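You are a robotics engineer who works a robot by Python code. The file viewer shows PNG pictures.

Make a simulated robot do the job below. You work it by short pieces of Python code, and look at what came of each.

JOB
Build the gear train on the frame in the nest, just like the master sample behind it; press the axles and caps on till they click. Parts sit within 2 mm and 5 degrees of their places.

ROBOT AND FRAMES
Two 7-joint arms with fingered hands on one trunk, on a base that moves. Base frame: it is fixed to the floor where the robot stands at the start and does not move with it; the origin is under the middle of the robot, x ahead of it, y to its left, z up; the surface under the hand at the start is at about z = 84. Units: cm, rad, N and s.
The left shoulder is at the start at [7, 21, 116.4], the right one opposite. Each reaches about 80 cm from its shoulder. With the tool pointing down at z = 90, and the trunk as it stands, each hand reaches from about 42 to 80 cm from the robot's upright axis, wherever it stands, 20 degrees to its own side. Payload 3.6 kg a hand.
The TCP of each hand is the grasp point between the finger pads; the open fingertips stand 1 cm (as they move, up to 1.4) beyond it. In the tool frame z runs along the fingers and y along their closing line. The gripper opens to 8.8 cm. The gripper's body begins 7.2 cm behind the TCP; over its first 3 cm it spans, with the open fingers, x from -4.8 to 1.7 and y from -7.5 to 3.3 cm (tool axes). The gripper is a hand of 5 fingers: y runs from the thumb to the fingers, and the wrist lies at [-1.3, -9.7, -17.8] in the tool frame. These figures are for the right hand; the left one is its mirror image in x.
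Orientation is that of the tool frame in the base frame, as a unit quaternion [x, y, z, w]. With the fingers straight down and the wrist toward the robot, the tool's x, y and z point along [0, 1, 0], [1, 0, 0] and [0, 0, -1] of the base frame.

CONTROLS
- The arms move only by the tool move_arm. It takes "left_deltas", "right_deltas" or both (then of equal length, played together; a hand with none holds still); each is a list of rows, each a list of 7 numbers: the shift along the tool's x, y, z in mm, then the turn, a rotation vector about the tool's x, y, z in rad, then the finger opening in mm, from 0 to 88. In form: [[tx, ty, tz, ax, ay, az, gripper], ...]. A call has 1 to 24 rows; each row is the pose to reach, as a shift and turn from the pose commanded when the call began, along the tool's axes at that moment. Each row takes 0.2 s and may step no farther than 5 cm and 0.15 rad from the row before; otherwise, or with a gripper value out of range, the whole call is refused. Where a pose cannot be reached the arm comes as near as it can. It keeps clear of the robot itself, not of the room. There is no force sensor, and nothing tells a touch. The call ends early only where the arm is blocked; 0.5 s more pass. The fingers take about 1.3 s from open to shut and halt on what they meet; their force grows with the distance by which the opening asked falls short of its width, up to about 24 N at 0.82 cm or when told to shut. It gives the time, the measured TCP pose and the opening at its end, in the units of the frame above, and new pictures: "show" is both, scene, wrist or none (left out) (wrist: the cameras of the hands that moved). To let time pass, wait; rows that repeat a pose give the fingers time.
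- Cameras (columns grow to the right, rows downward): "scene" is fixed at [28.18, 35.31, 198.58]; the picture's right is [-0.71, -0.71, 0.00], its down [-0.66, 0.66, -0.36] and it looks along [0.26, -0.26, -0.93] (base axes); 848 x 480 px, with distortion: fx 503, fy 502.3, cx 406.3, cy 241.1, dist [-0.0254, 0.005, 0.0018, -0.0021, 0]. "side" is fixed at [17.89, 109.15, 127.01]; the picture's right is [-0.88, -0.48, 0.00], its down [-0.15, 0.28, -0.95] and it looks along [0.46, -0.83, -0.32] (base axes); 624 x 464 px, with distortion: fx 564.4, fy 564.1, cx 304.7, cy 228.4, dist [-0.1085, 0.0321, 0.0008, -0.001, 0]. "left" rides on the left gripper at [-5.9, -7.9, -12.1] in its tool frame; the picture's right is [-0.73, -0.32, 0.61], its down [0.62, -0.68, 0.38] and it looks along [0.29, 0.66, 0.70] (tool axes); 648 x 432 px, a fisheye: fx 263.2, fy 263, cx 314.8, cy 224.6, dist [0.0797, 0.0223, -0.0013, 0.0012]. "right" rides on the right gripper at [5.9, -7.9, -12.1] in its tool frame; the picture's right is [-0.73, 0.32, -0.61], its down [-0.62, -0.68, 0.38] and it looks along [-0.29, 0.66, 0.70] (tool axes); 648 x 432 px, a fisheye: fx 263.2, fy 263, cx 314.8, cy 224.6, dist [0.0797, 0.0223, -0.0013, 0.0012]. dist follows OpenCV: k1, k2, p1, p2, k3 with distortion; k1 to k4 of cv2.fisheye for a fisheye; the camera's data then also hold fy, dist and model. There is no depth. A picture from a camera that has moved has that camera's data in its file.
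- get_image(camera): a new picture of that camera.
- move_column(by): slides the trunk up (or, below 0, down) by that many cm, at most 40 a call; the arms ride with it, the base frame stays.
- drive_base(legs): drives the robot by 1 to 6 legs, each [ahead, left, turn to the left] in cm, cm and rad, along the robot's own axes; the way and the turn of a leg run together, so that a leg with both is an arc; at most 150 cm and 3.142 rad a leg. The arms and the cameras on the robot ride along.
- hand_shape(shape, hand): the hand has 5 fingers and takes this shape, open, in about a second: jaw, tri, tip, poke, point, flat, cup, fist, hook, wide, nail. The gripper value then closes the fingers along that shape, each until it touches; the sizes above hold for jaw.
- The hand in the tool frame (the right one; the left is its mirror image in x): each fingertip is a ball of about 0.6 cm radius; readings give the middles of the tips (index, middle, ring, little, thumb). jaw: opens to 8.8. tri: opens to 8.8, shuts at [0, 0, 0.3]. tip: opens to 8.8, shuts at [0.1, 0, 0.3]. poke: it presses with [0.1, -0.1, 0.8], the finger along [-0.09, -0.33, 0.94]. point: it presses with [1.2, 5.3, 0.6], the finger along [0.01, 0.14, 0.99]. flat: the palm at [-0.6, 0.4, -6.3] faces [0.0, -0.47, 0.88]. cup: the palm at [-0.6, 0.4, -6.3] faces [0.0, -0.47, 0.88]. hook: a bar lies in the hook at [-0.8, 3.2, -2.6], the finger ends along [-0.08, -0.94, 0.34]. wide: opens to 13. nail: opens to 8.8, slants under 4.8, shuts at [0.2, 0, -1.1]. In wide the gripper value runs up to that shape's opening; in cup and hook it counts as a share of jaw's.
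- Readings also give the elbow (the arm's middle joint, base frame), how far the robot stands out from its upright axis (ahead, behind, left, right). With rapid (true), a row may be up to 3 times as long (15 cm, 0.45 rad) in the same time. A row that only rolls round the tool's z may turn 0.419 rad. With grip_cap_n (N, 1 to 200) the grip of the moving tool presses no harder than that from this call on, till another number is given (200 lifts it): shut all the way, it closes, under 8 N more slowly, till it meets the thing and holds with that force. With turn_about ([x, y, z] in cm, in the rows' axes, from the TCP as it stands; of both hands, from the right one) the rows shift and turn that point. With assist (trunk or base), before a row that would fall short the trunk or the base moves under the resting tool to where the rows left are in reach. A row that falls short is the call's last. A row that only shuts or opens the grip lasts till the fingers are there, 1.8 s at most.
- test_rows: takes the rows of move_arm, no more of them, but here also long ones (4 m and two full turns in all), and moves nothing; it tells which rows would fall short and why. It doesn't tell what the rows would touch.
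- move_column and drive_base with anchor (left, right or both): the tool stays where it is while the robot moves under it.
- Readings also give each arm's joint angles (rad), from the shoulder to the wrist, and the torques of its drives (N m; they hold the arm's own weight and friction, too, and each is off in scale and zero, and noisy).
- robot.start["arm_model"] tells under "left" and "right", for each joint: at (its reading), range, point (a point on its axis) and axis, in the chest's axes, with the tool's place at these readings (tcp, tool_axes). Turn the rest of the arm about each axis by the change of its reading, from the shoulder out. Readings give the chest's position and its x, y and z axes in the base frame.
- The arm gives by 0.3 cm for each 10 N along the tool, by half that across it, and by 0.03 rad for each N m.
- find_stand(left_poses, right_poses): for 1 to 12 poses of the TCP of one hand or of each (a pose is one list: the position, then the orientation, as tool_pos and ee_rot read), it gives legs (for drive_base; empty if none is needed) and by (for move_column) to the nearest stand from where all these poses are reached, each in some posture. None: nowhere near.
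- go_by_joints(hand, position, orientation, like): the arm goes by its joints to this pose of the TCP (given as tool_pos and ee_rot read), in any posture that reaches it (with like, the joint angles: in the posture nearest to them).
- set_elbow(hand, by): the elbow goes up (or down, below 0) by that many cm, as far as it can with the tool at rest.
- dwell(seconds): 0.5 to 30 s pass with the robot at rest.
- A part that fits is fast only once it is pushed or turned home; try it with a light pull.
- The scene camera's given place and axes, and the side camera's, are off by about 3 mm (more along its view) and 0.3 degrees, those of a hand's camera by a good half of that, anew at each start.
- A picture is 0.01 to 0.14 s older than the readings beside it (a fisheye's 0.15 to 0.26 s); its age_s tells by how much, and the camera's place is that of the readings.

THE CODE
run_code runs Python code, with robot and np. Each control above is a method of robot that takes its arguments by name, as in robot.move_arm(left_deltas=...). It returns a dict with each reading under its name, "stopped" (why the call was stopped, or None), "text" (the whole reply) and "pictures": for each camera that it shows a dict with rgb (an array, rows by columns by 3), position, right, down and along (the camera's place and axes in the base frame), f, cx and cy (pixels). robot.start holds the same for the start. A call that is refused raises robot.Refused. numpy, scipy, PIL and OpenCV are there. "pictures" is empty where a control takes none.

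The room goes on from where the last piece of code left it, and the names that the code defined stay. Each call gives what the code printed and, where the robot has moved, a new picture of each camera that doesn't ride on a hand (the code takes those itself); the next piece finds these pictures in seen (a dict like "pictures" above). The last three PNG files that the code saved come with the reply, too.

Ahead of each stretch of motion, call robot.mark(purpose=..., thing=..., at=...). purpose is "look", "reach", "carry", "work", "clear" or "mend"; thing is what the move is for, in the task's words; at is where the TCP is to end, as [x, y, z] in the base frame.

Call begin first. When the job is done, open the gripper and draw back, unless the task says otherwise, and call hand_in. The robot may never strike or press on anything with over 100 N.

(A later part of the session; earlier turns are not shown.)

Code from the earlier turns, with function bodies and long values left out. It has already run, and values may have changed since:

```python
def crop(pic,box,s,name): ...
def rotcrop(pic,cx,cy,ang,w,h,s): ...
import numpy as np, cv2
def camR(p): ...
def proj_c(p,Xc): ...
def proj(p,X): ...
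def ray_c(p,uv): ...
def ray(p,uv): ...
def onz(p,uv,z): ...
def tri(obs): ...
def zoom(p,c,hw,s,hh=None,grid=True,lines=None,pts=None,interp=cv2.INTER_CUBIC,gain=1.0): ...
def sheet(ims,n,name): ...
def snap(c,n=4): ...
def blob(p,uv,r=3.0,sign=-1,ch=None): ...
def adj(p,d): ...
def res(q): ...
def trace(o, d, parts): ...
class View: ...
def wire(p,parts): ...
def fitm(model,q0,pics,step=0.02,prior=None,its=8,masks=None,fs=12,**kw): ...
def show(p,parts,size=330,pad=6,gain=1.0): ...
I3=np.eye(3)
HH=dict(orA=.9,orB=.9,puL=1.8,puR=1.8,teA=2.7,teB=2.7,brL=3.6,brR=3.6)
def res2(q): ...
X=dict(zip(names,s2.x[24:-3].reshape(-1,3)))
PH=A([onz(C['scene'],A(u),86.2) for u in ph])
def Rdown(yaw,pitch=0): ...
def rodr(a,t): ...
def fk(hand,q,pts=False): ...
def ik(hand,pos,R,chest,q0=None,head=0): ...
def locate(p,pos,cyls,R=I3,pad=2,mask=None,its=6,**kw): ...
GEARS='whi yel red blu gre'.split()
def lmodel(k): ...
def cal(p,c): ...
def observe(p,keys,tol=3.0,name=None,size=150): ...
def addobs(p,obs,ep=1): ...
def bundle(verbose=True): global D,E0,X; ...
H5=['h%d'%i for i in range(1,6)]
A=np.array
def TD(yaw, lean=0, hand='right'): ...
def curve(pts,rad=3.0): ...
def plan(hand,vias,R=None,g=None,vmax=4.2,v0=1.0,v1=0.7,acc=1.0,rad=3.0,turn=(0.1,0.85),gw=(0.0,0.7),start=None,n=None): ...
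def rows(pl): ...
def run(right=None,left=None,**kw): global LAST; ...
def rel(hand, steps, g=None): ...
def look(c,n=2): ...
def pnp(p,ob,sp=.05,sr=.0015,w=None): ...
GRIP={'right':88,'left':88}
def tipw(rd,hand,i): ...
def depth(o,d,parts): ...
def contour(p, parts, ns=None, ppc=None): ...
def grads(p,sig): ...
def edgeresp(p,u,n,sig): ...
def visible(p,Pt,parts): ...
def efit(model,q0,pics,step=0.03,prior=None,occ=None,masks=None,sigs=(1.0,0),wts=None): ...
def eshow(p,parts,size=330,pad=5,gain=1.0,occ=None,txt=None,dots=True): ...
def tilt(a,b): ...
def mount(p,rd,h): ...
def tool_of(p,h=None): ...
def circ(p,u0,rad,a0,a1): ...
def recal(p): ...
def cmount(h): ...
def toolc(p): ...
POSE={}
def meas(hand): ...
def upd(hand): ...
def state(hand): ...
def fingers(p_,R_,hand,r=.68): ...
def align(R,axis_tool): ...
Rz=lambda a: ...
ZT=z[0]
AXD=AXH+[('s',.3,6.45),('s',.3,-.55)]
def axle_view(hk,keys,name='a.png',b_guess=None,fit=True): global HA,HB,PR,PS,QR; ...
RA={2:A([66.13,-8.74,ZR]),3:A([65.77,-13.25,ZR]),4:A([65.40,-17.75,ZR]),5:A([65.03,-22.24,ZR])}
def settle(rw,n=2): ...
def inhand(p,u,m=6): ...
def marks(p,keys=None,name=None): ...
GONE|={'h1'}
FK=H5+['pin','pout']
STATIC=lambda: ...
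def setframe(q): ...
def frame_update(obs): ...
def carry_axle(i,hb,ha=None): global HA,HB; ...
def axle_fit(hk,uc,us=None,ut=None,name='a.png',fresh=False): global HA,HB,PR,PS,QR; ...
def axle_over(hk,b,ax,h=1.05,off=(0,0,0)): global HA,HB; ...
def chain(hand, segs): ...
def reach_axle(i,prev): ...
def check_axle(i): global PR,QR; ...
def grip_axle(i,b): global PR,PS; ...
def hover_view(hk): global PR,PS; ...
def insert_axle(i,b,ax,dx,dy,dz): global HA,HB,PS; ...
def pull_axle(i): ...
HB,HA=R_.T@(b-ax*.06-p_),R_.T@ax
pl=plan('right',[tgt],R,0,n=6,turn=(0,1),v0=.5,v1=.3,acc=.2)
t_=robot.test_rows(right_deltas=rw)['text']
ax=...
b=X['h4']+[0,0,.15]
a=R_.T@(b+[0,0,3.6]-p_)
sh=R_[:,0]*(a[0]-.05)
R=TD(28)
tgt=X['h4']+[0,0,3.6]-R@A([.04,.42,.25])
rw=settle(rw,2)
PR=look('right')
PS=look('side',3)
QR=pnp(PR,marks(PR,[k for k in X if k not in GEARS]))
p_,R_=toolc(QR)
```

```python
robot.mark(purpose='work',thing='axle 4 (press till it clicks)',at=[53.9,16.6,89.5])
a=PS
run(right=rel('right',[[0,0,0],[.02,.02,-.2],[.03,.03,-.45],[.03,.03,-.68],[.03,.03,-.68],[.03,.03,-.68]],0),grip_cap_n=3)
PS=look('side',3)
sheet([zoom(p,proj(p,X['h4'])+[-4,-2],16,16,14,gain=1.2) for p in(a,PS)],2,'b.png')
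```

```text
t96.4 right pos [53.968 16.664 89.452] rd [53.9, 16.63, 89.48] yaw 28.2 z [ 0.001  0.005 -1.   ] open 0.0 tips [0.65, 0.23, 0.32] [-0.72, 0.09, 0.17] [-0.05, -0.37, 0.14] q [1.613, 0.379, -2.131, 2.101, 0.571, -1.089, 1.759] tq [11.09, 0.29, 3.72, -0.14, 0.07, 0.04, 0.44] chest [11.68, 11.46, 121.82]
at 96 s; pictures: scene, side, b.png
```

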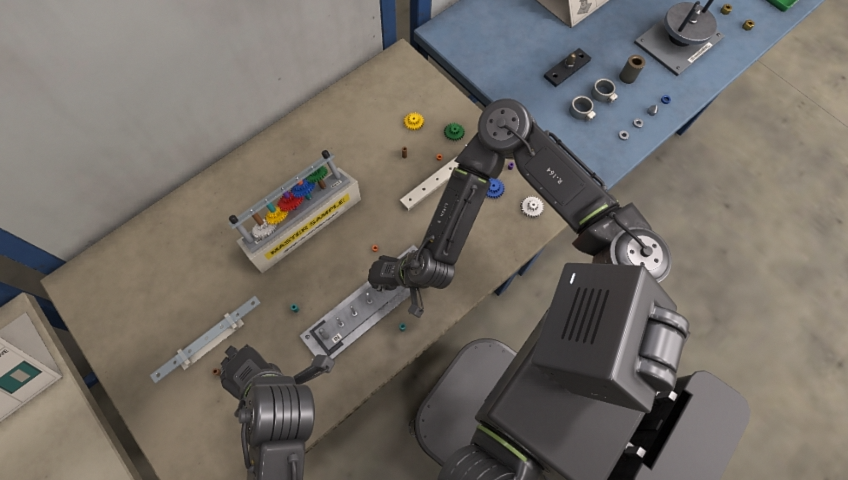

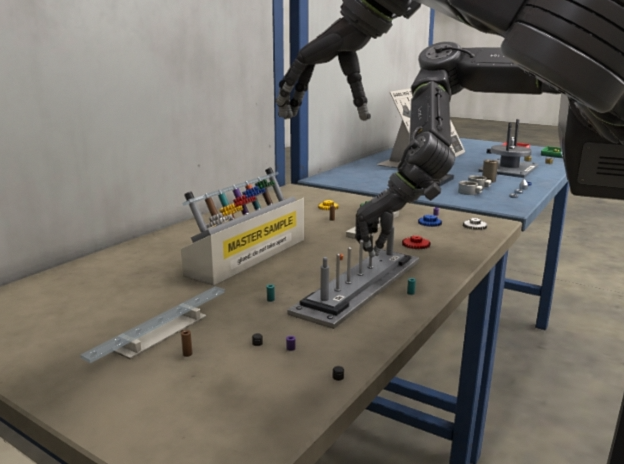

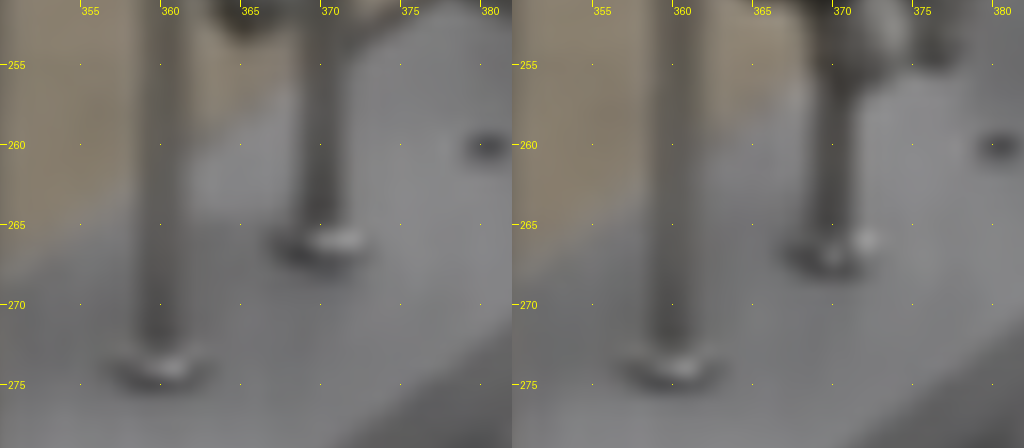

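```python
pull_axle(4)
```

```text
t97.5 right pos [53.906 16.732 89.663] rd [53.92, 16.66, 89.74] yaw 28.2 z [-0.001  0.004 -1.   ] open 0.0 tips [0.63, 0.34, 0.37] [-0.72, 0.09, 0.17] [-0.05, -0.37, 0.14] q [1.618, 0.38, -2.126, 2.105, 0.581, -1.093, 1.756] tq [14.19, 0.42, 6.02, 0.0, -0.55, -0.03, 0.48] chest [11.74, 11.47, 121.81]
at 97 s; pictures: scene, side, c.png
```

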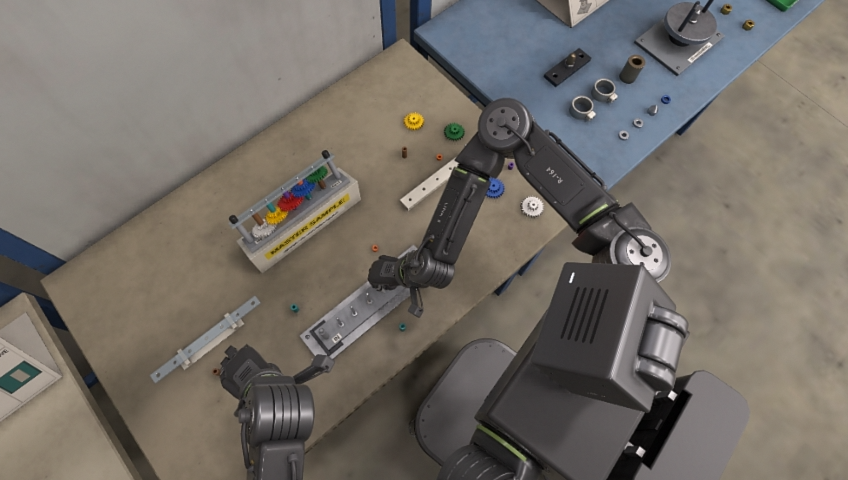

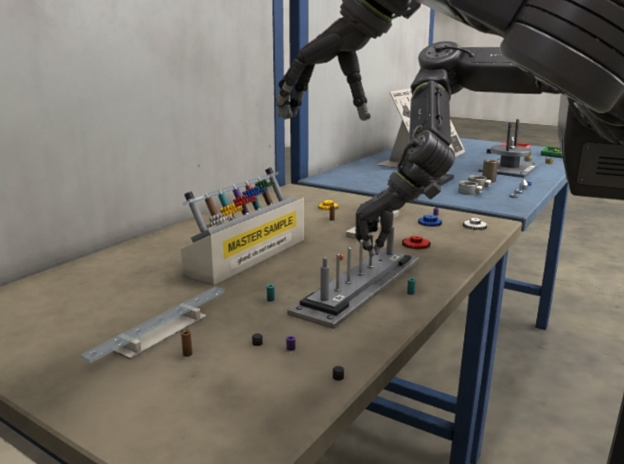

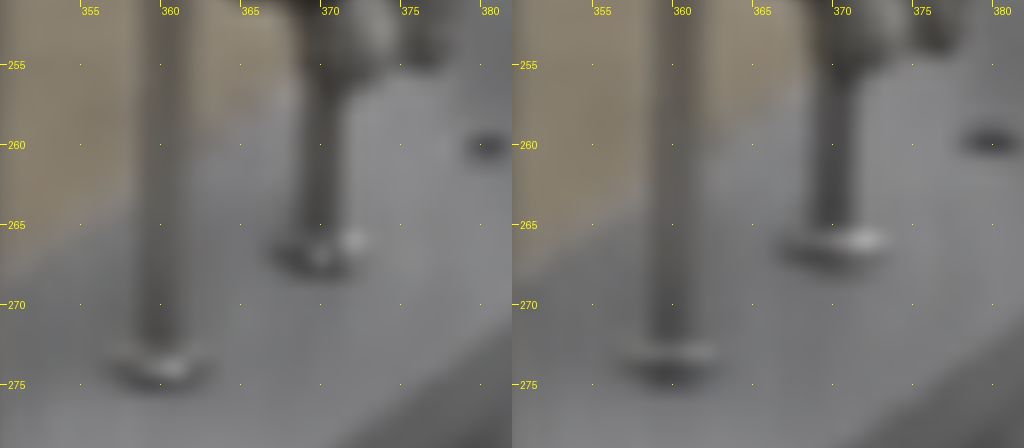

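```python
GB=A([0.07,0.35,4.45])
reach_axle(5,4); b=check_axle(5)
```

```text
t99.2 right pos [53.951 16.805 89.446] rd [53.82, 16.71, 89.53] yaw 28.3 z [ 0.     0.002 -1.   ] open 2.52 tips [0.74, 1.72, 0.29] [-0.72, 1.85, 0.22] [-0.04, -1.88, 0.21] q [1.609, 0.379, -2.128, 2.1, 0.572, -1.093, 1.758] tq [12.79, 0.56, 5.04, -0.29, -0.27, 0.01, 0.42] chest [11.71, 11.46, 121.81] 
t103.8 right pos [ 64.647 -22.648  89.918] rd [64.69, -22.61, 89.9] yaw 20.0 z [ 0.     0.001 -1.   ] open 2.07 tips [0.68, 1.53, 0.31] [-0.61, 1.6, 0.4] [0.03, -1.65, 0.16] q [1.714, 1.41, -2.18, 1.801, 1.248, -0.48, 0.347] tq [7.82, -1.42, 5.96, -0.37, 0.0, 0.5, 0.47] chest [11.52, 11.16, 121.61] 
 pnp right [ 0.056  0.01   0.042  0.085 -0.124 -0.058] rms 0.08 3
axle [ 65.059 -22.201  85.5  ] in tool [0.37  0.535 4.439] map [0.344 0.495 4.439] ['blu', 'brR', 'orB']
at 104 s; pictures: scene, side, a.png
```

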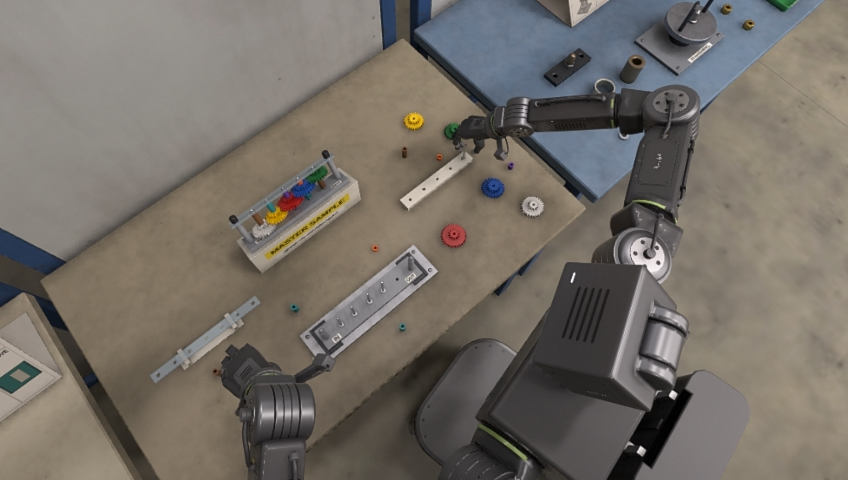

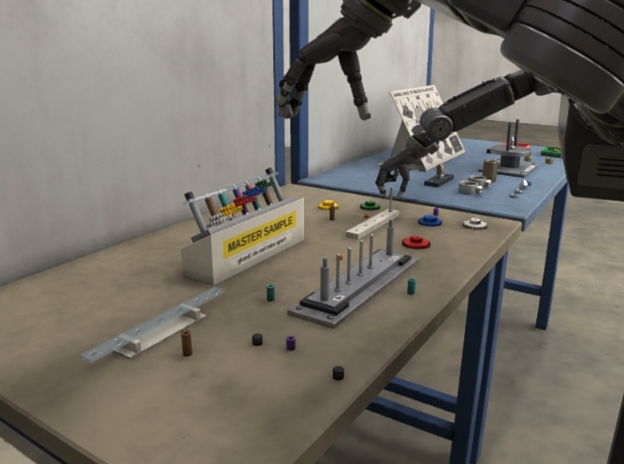

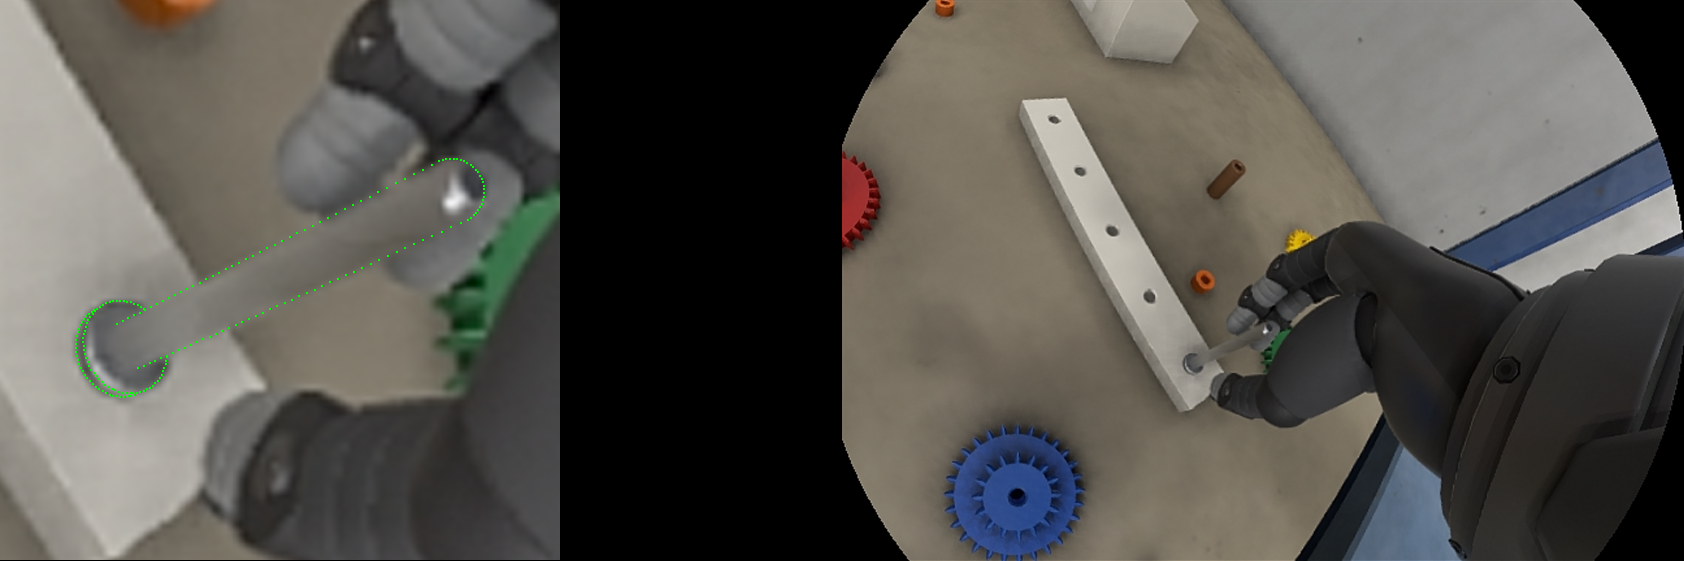

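```python
PB5=QR   # good view of the blue gear
GB=A([0.08,0.42,4.45]); grip_axle(5,0.5*(b+RA[5]))
```

```text
t105.9 right pos [ 64.605 -22.251  89.84 ] rd [64.57, -22.33, 89.94] yaw 20.0 z [ 0.002 -0.001 -1.   ] open 0.0 tips [0.79, 0.23, 0.28] [-0.69, 0.22, 0.26] [0.03, -0.54, 0.19] q [1.712, 1.408, -2.178, 1.81, 1.229, -0.483, 0.368] tq [8.42, -1.01, 5.83, -0.67, 0.08, 0.53, 0.47] chest [11.52, 11.15, 121.61] 
t107.0 right pos [ 64.447 -22.233  90.503] rd [64.45, -22.22, 90.58] yaw 20.0 z [ 0.001 -0.    -1.   ] open 0.0 tips [0.79, 0.23, 0.28] [-0.69, 0.22, 0.26] [0.03, -0.54, 0.19] q [1.723, 1.421, -2.168, 1.824, 1.236, -0.504, 0.361] tq [8.51, -0.58, 5.99, -0.45, 0.14, 0.47, 0.42] chest [11.52, 11.15, 121.61]
at 107 s; pictures: scene, side, a.png
```

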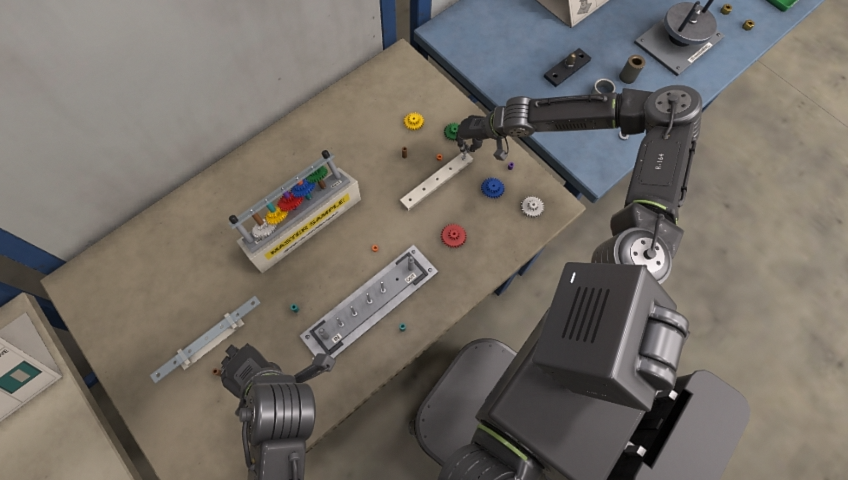

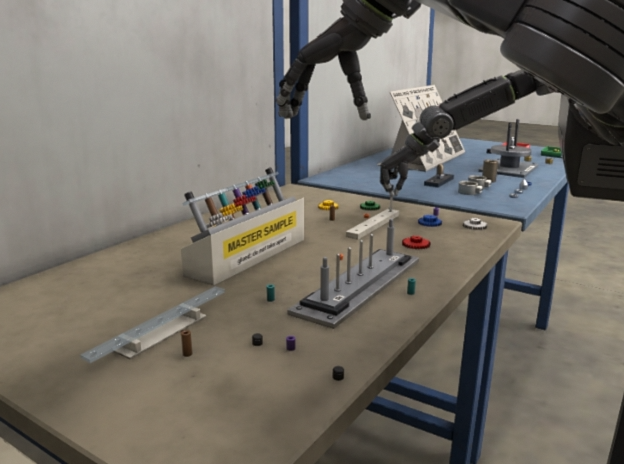

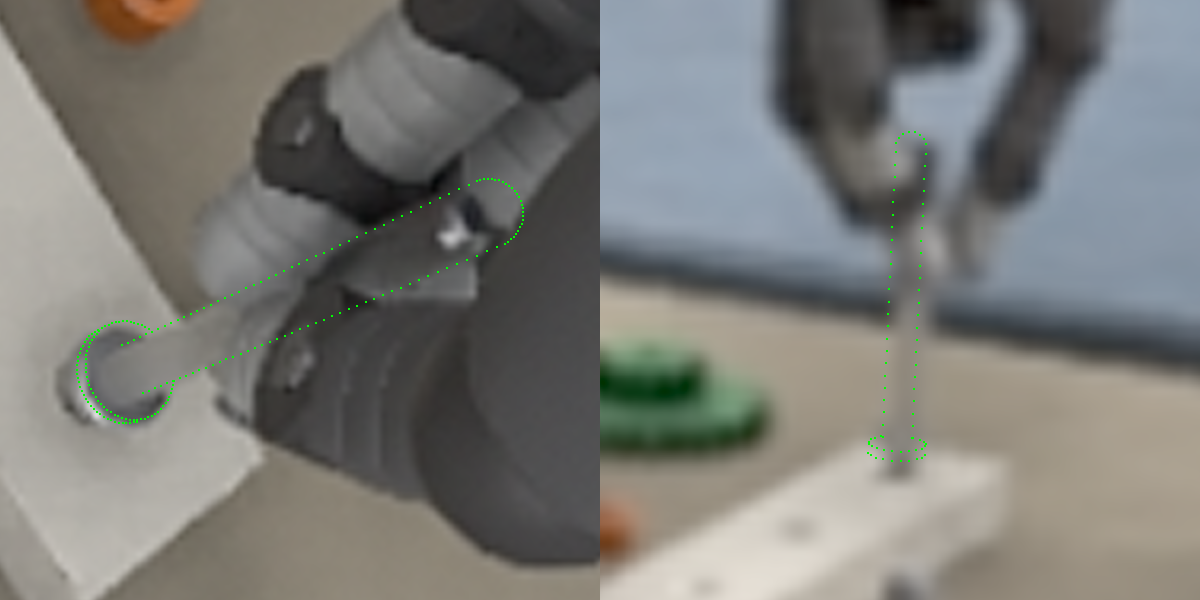

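```python
PL=look('left',3); QL=pnp(PL,marks(PL,'orA teA teB brL puL c1 c2'.split())); PC=look('scene',3)
obs=[(p,marks(p,H5)) for p in(QL,PC,PS)]; print([{k:(v-proj(p,X[k])).round(2) for k,v in o.items()} for p,o in obs])
carry_axle(5,[0,.68,4.45],[0.02,-0.06,-1])
hover_view('h5')
b,ax=axle_fit('h5',None)
```

```text
pnp left [ 0.008  0.007 -0.031 -0.028 -0.204 -0.024] rms 0.07 6
[{'h5': array([-0.03, -0.02])}, {'h5': array([-0.03, -0.01])}, {'h5': array([ 0.05, -0.12])}]
19
t111.6 right pos [53.722 12.396 92.398] rd [53.63, 12.36, 92.35] yaw 27.8 z [-0.065 -0.012 -0.998] open 0.0 tips [0.79, 0.23, 0.28] [-0.73, 0.13, 0.21] [-0.02, -0.46, 0.25] q [1.552, 0.604, -1.963, 2.208, 0.693, -1.14, 1.52] tq [11.75, 1.29, 4.98, 0.33, -0.34, 0.16, 0.43] chest [11.7, 11.48, 121.92] 
 pnp right [-0.118 -0.    -0.051  0.102 -0.014 -0.123] rms 0.14 5
tool [53.664 12.462 92.398] base-hole [-0.001 -0.195  1.666] peg-hole [-0.012 -0.183  0.966] axis [ 0.015 -0.017  1.   ] in tool [-0.136  0.473  4.396] [-0.002 -0.058 -0.998] was [0.   0.68 4.45] [ 0.02  -0.06  -0.998] hole res [0.069 0.101]
at 112 s; pictures: scene, side, b.png, a.png
```

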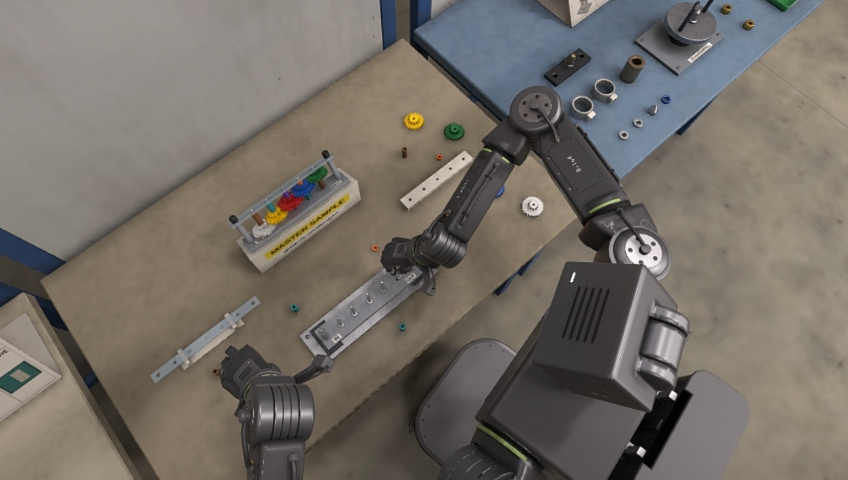

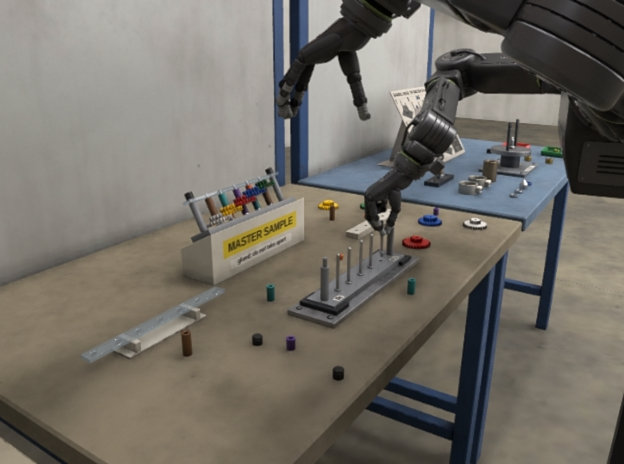

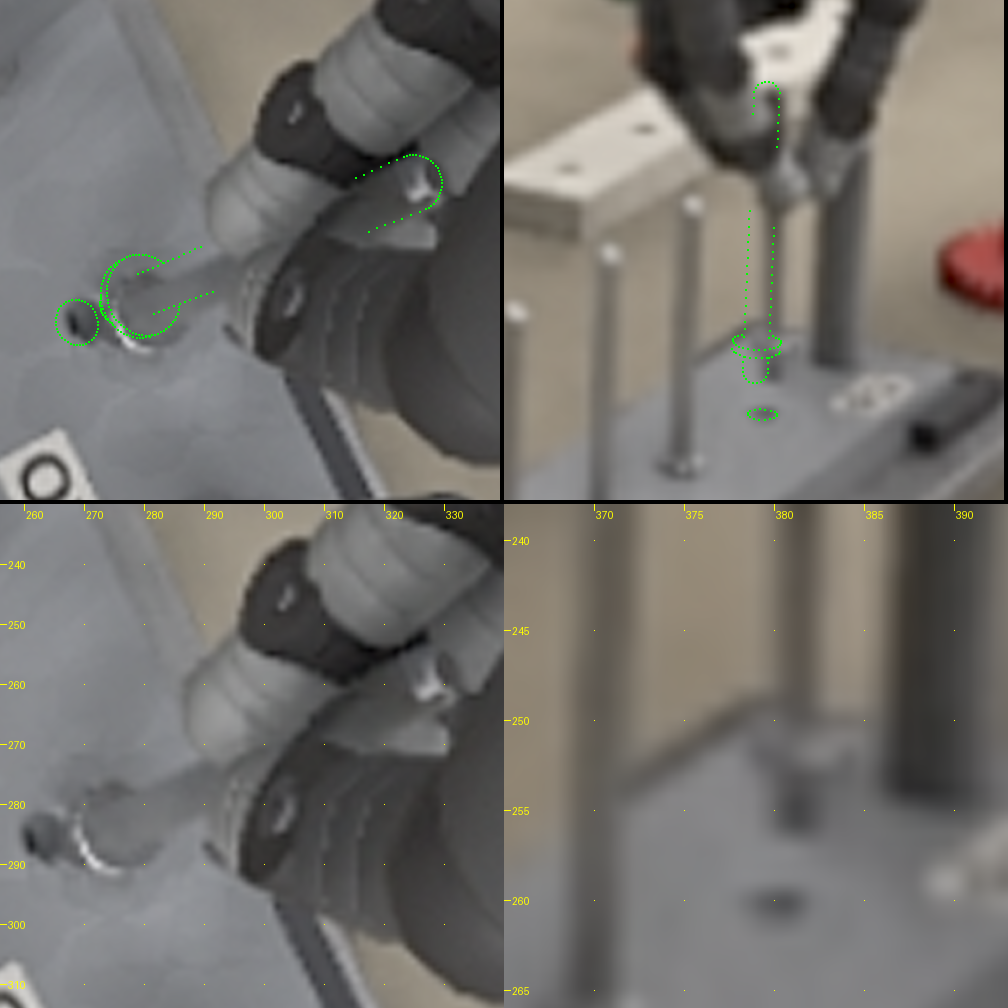

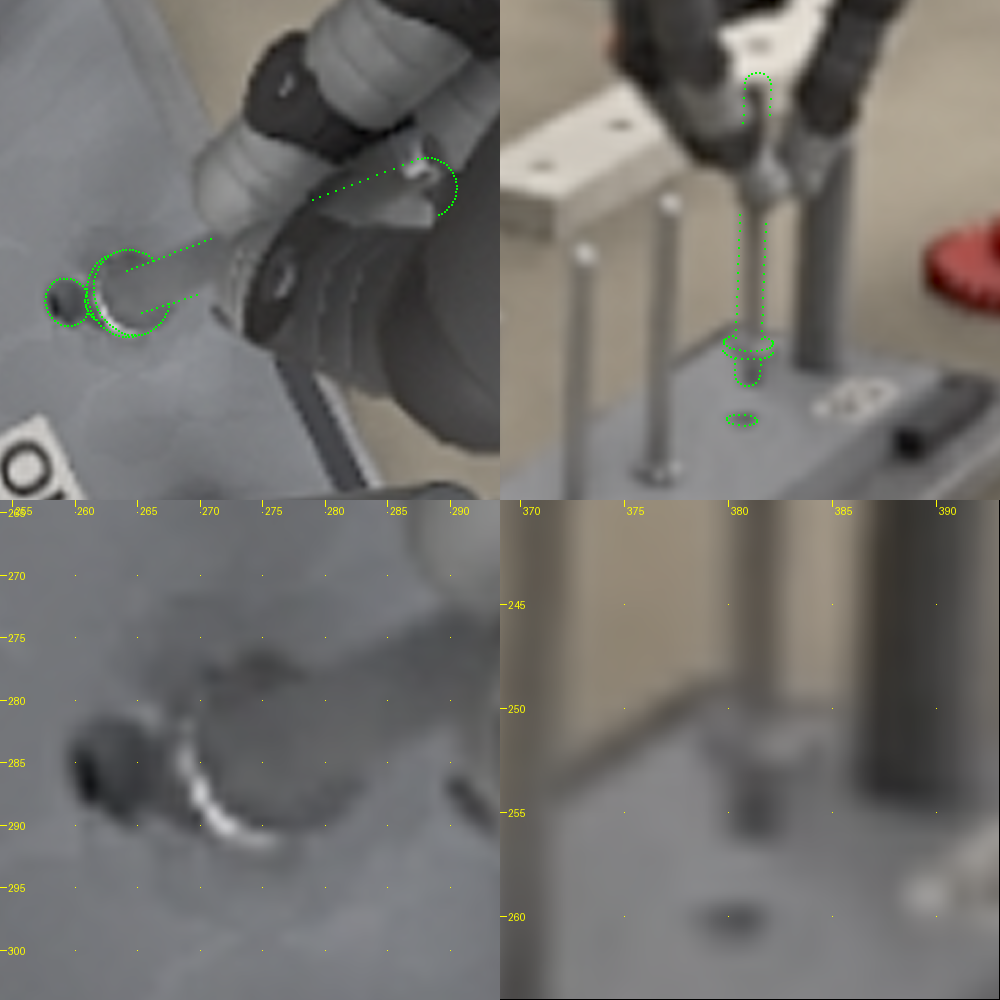

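```python
GONE.add('h5')
axle_over('h5',b+[-.07,0,0],A([0,0.003,1.]),h=1.12)
b,ax=axle_fit('h5',None,fresh=True)
```

```text
t112.8 right pos [53.862 12.666 91.931] rd [53.87, 12.63, 91.99] yaw 27.7 z [-0.065 -0.013 -0.998] open 0.0 tips [0.79, 0.23, 0.28] [-0.73, 0.13, 0.21] [-0.02, -0.46, 0.25] q [1.541, 0.593, -1.963, 2.19, 0.686, -1.134, 1.52] tq [12.17, 0.7, 5.43, 0.28, -0.32, 0.1, 0.46] chest [11.7, 11.48, 121.92] 
 pnp right [ 0.044  0.051 -0.086 -0.035 -0.013 -0.058] rms 0.07 4
tool [53.814 12.625 91.964] base-hole [ 0.109 -0.058  1.302] peg-hole [ 0.095 -0.084  0.602] axis [0.02  0.037 0.999] in tool [-0.132  0.423  4.33 ] [ 0.042 -0.029 -0.999] was [-0.104  0.411  4.401] [ 0.023 -0.062 -0.998] hole res None
at 113 s; pictures: scene, side, a.png
```

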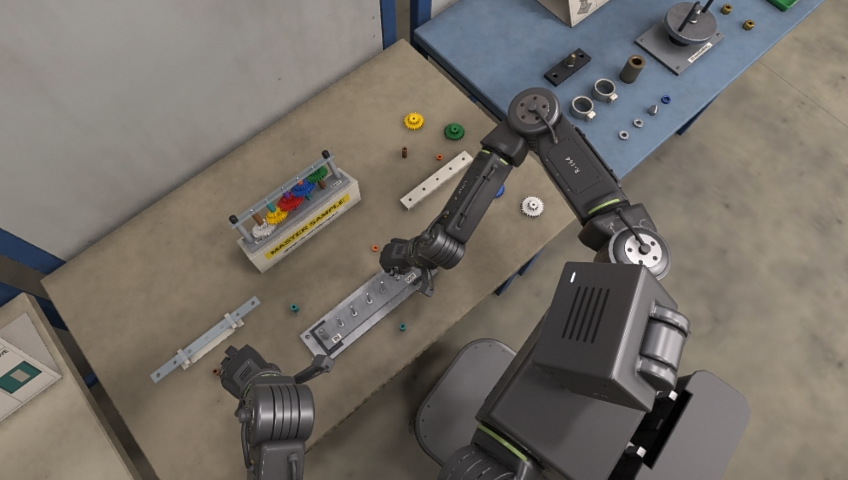

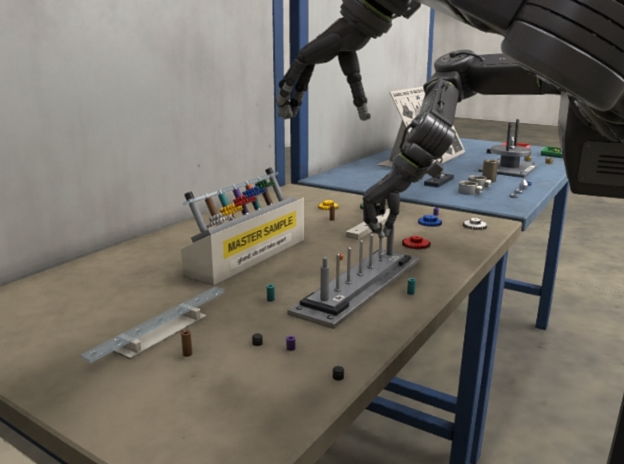

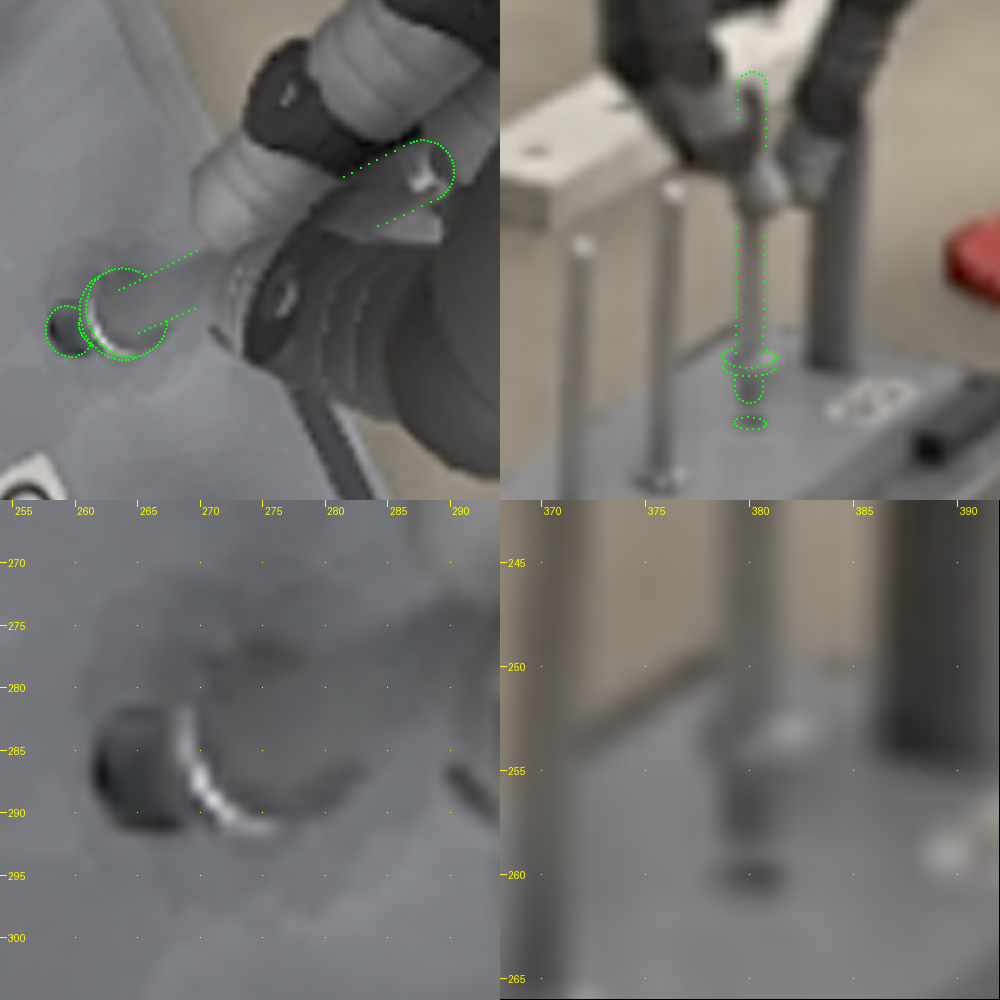

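```python
insert_axle(5,b,ax,-.09,.06,1.08)
```

```text
t114.3 right pos [53.79  12.727 90.891] rd [53.86, 12.69, 90.91] yaw 27.8 z [-0.064 -0.011 -0.998] open 0.0 tips [0.79, 0.23, 0.28] [-0.73, 0.13, 0.21] [-0.02, -0.46, 0.25] q [1.513, 0.59, -1.972, 2.18, 0.653, -1.131, 1.529] tq [11.83, 1.12, 5.35, 0.45, -0.22, 0.11, 0.44] chest [11.7, 11.48, 121.92] 
 pnp right [ 0.016  0.11  -0.038  0.11  -0.06  -0.064] rms 0.08 2
tool [53.689 12.629 90.876] base-hole [0.022 0.044 0.224] peg-hole [ 0.009  0.015 -0.476] axis [0.019 0.04  0.999] in tool [-0.067  0.494  4.317] [ 0.047 -0.027 -0.999] was [-0.132  0.423  4.33 ] [ 0.042 -0.029 -0.999] hole res None
t115.4 right pos [53.743 12.709 90.282] rd [53.63, 12.7, 90.37] yaw 27.8 z [-0.065 -0.01  -0.998] open 0.0 tips [0.71, 0.08, 0.21] [-0.66, 0.04, 0.2] [-0.02, -0.46, 0.25] q [1.494, 0.585, -1.977, 2.168, 0.632, -1.126, 1.532] tq [11.08, 0.63, 4.65, 0.44, -0.22, 0.33, 0.47] chest [11.66, 11.43, 121.92]
at 115 s; pictures: scene, side, a.png, b.png
```

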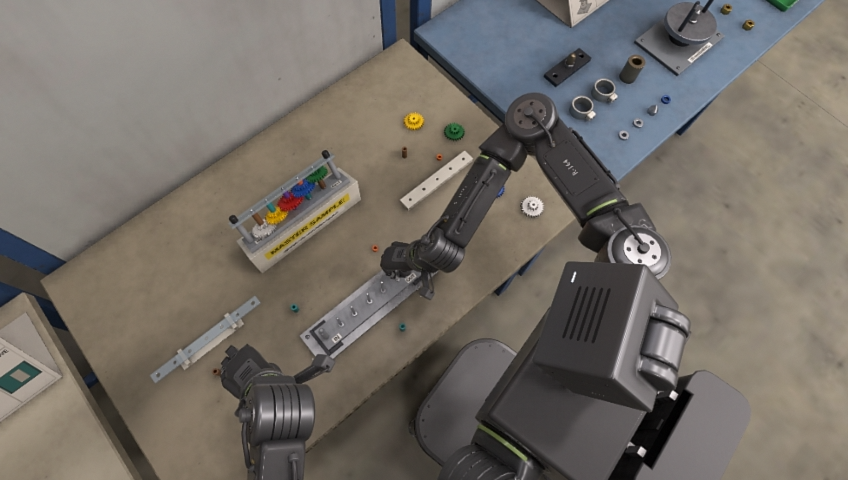

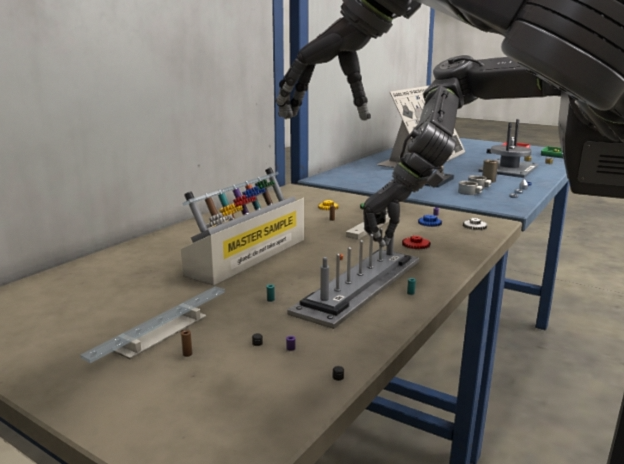

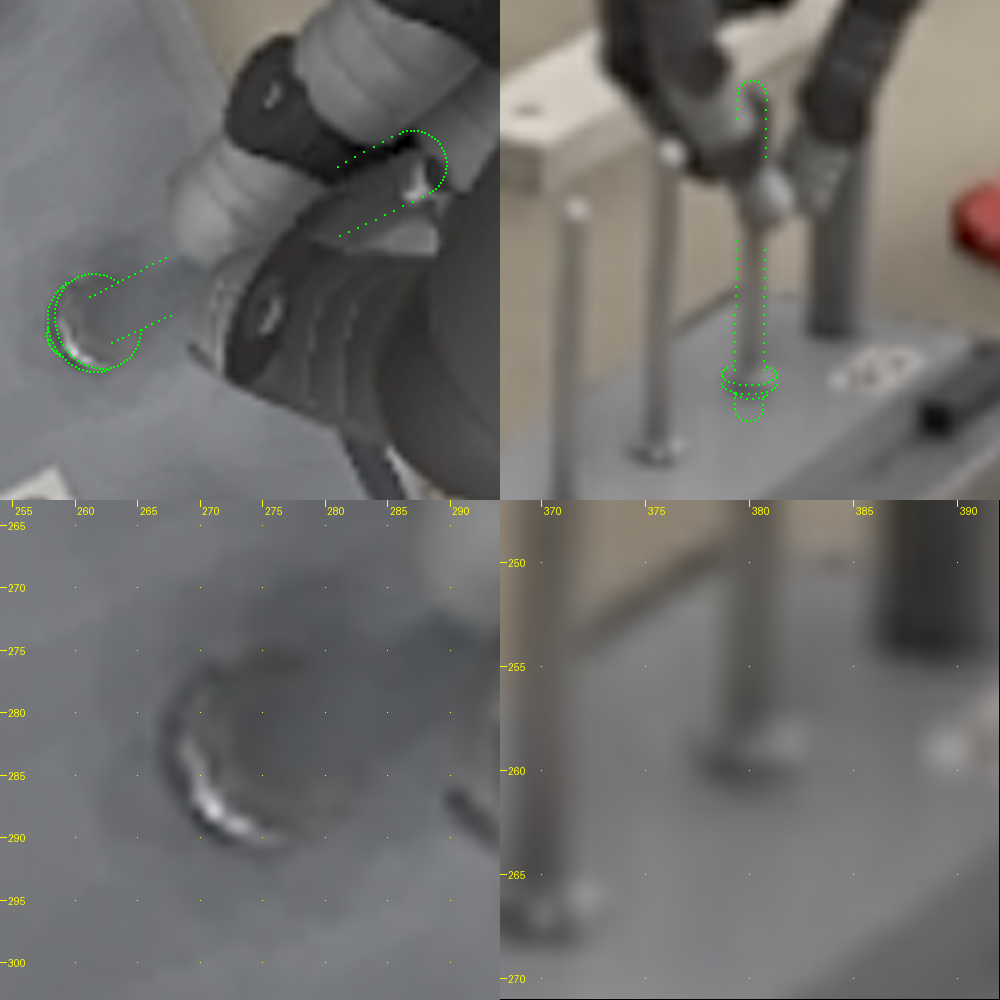

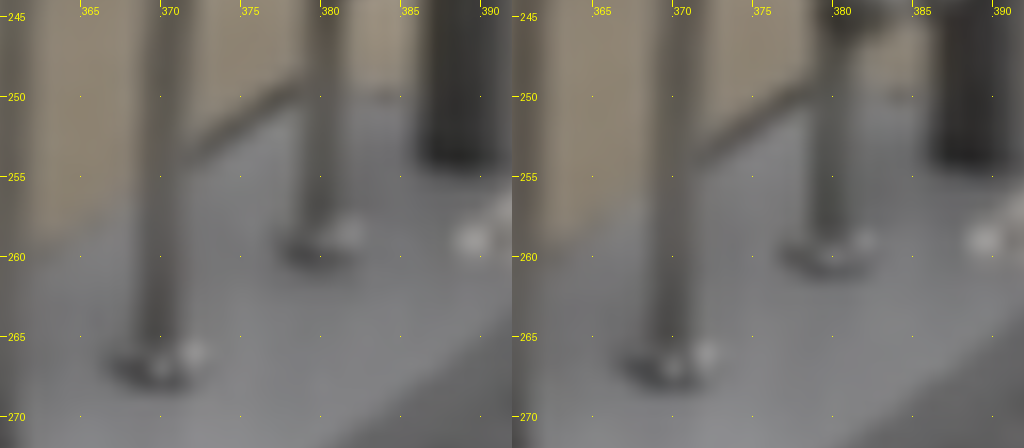

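```python
robot.mark(purpose='work',thing='axle 5 (light pull to check it)',at=[53.7,12.7,90.5])
a=PS; run(right=rel('right',[[0,0,.18],[0,0,.32],[0,0,.32],[0,0,.32]],0)); c=look('side',3)
sheet([zoom(p,proj(p,X['h5'])+[-2,-2],16,16,14,gain=1.2) for p in(a,c)],2,'c.png')
```

```text
t116.3 right pos [53.744 12.582 90.396] rd [53.8, 12.48, 90.43] yaw 27.8 z [-0.064 -0.013 -0.998] open 0.0 tips [0.7, 0.1, 0.34] [-0.66, 0.04, 0.2] [-0.02, -0.46, 0.25] q [1.497, 0.586, -1.974, 2.173, 0.637, -1.131, 1.531] tq [13.31, -0.49, 6.67, 0.97, -0.49, 0.4, 0.56] chest [11.71, 11.45, 121.91]
at 116 s; pictures: scene, side, c.png
```

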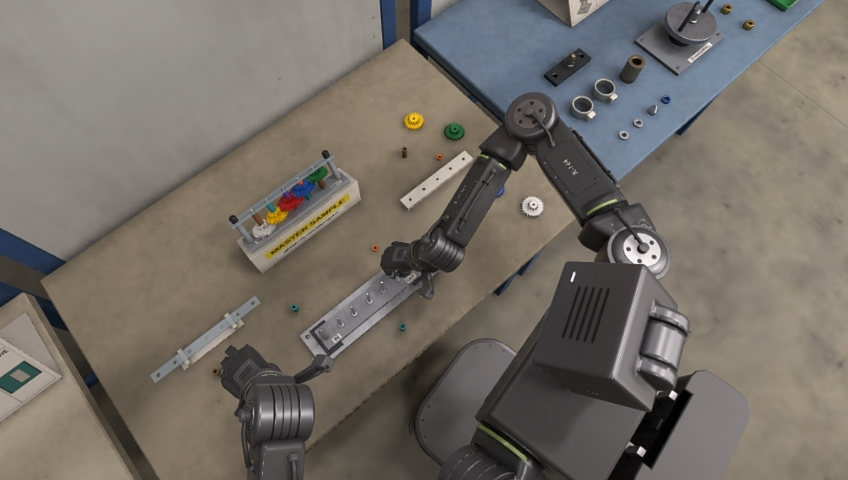

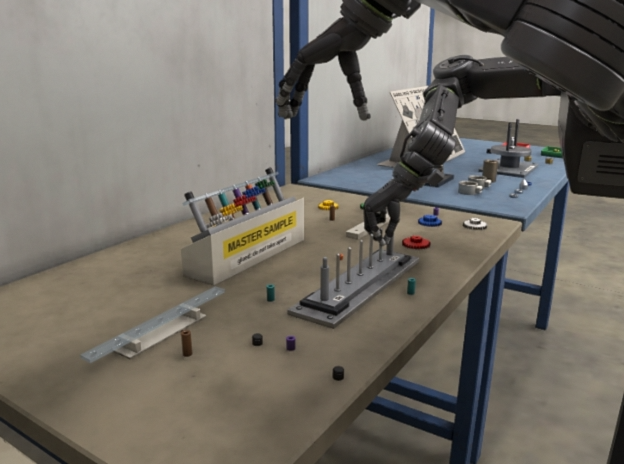

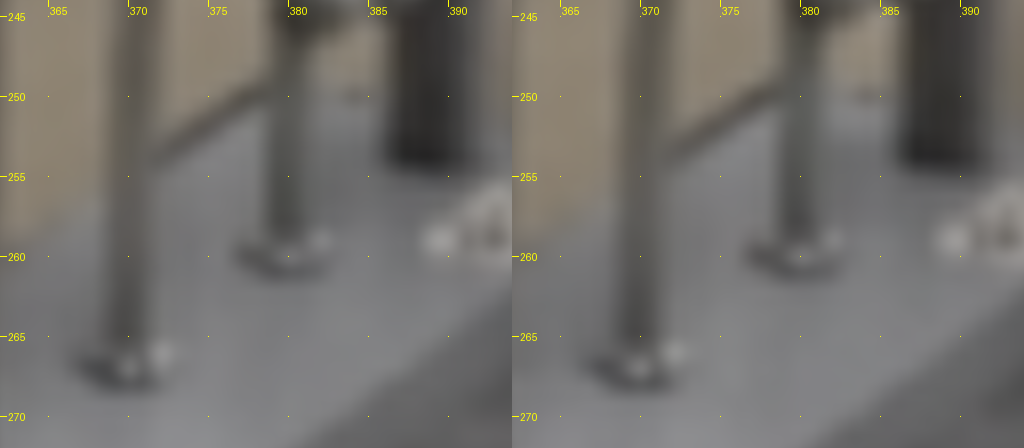

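```python
def release(hand,thing,g=24,dz=-.2):
    p0=meas(hand)[0]; robot.mark(purpose='clear',thing=thing,at=[float(p0[0]),float(p0[1]),95.5])
    g0=GRIP[hand]
    run(**{hand:rel(hand,[[0,0,dz],[0,0,dz*1.3],[0,0,dz]],[g*.3,g*.65,g])})
GC=A([0.03,0.13,0.0])
NAME=dict(orA='orange spacer',orB='orange spacer',puL='purple spacer',puR='purple spacer',teA='teal spacer',teB='teal spacer',brL='brown spacer',brR='brown spacer',whi='white gear',yel='yellow gear',red='red gear',blu='blue gear',gre='green gear',c1='cap',c2='cap')
def gz(k):
    if k in GEARS: return ZT+1.68
    if k in('c1','c2'): return ZT+1.1
    return ZT+max(.97,HH[k]-.55)
def reach(hand,k,yaw,g,vias=None,up=97.5,hov=.6,**kw):
    R=TD(yaw); gc=GC*[1 if hand=='right' else -1,1,1]; tgt=A([X[k][0],X[k][1],gz(k)])-R@gc; p0=meas(hand)[0]
    robot.mark(purpose='reach',thing=NAME[k],at=[float(x) for x in tgt])
    vs=[A([p0[0],p0[1],up])]+[A(v,float) for v in(vias or [])]+[A([tgt[0],tgt[1],max(tgt[2]+7,91)]),tgt+[0,0,hov]]
    o=dict(vmax=4.4,v0=1.0,v1=.4,acc=.8,rad=[2.5]+[5]*len(vias or [])+[4],turn=(.15,.8),gw=(.3,.85)); o.update(kw)
    pl=plan(hand,vs,R,g,**o); rw=settle(rows(pl),2); print(len(rw),'rows')
    if len(rw)>24: print('too long'); return
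    t_=robot.test_rows(**{hand+'_deltas':rw})['text']
    if not t_.startswith('every'): print(t_); return
    run(**{hand:rw})
def see_part(hand,k,name='a.png'):
    global PH,QH
    PH=look(hand); ob=marks(PH,[j for j in X if j not in FK and j!=k]); QH=pnp(PH,ob) if len(ob)>1 else PH; p_,R_=toolc(QH); POSE[hand]=(p_,R_)
    occ=fingers(p_,R_,hand)
    cy=[(.7,-HH[k],0,.33)] if k in HH else [(.78,-1.35,0,0)] if k in('c1','c2') else [(.335,-.01,0,0,'t')]
    m=lambda q:[(A([q[0],q[1],X[k][2]]),I3,cy)]
    q=efit(m,X[k][:2],[QH],step=.05,sigs=(1.5,.8,0),occ=occ,prior=[.2,.2]); c=np.r_[q,X[k][2]]
    print(k,c,'map',X[k],'in tool',R_.T@(c-p_),list(ob))
    sheet([eshow(QH,m(q),560,pad=30 if k not in GEARS else 55,gain=1.3,occ=occ),zoom(QH,(324,216),324,1.3,216,grid=False)],2,name)
    return c
release('right','axle 5')
reach('right','orA',28,26,vias=[[59,11.5,97]])
c=see_part('right','orA')
```

```text
t117.8 right pos [53.654 12.812 90.21 ] rd [53.71, 12.8, 90.21] yaw 27.7 z [-0.065 -0.012 -0.998] open 2.17 tips [0.85, 1.79, 0.43] [-0.83, 1.76, 0.38] [0.01, -1.88, 0.23] q [1.492, 0.583, -1.974, 2.168, 0.632, -1.131, 1.532] tq [12.24, 0.4, 5.19, 0.39, -0.26, 0.11, 0.47] chest [11.7, 11.5, 121.92] 
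12 rows
t120.4 right pos [63.454 10.546 85.755] rd [63.45, 10.68, 85.75] yaw 28.1 z [-0.003  0.004 -1.   ] open 2.38 tips [0.81, 1.86, 0.39] [-0.87, 1.88, 0.41] [-0.03, -2.03, 0.29] q [1.426, 0.6, -1.99, 1.824, 0.595, -0.838, 1.353] tq [14.33, 0.61, 5.7, -0.13, -0.14, 0.16, 0.43] chest [11.7, 11.53, 121.87] 
orA [63.651 10.616 85.011] map [63.553 10.687 85.011] in tool [0.046 0.247 0.748] ['teA']
at 120 s; pictures: scene, side, a.png
```

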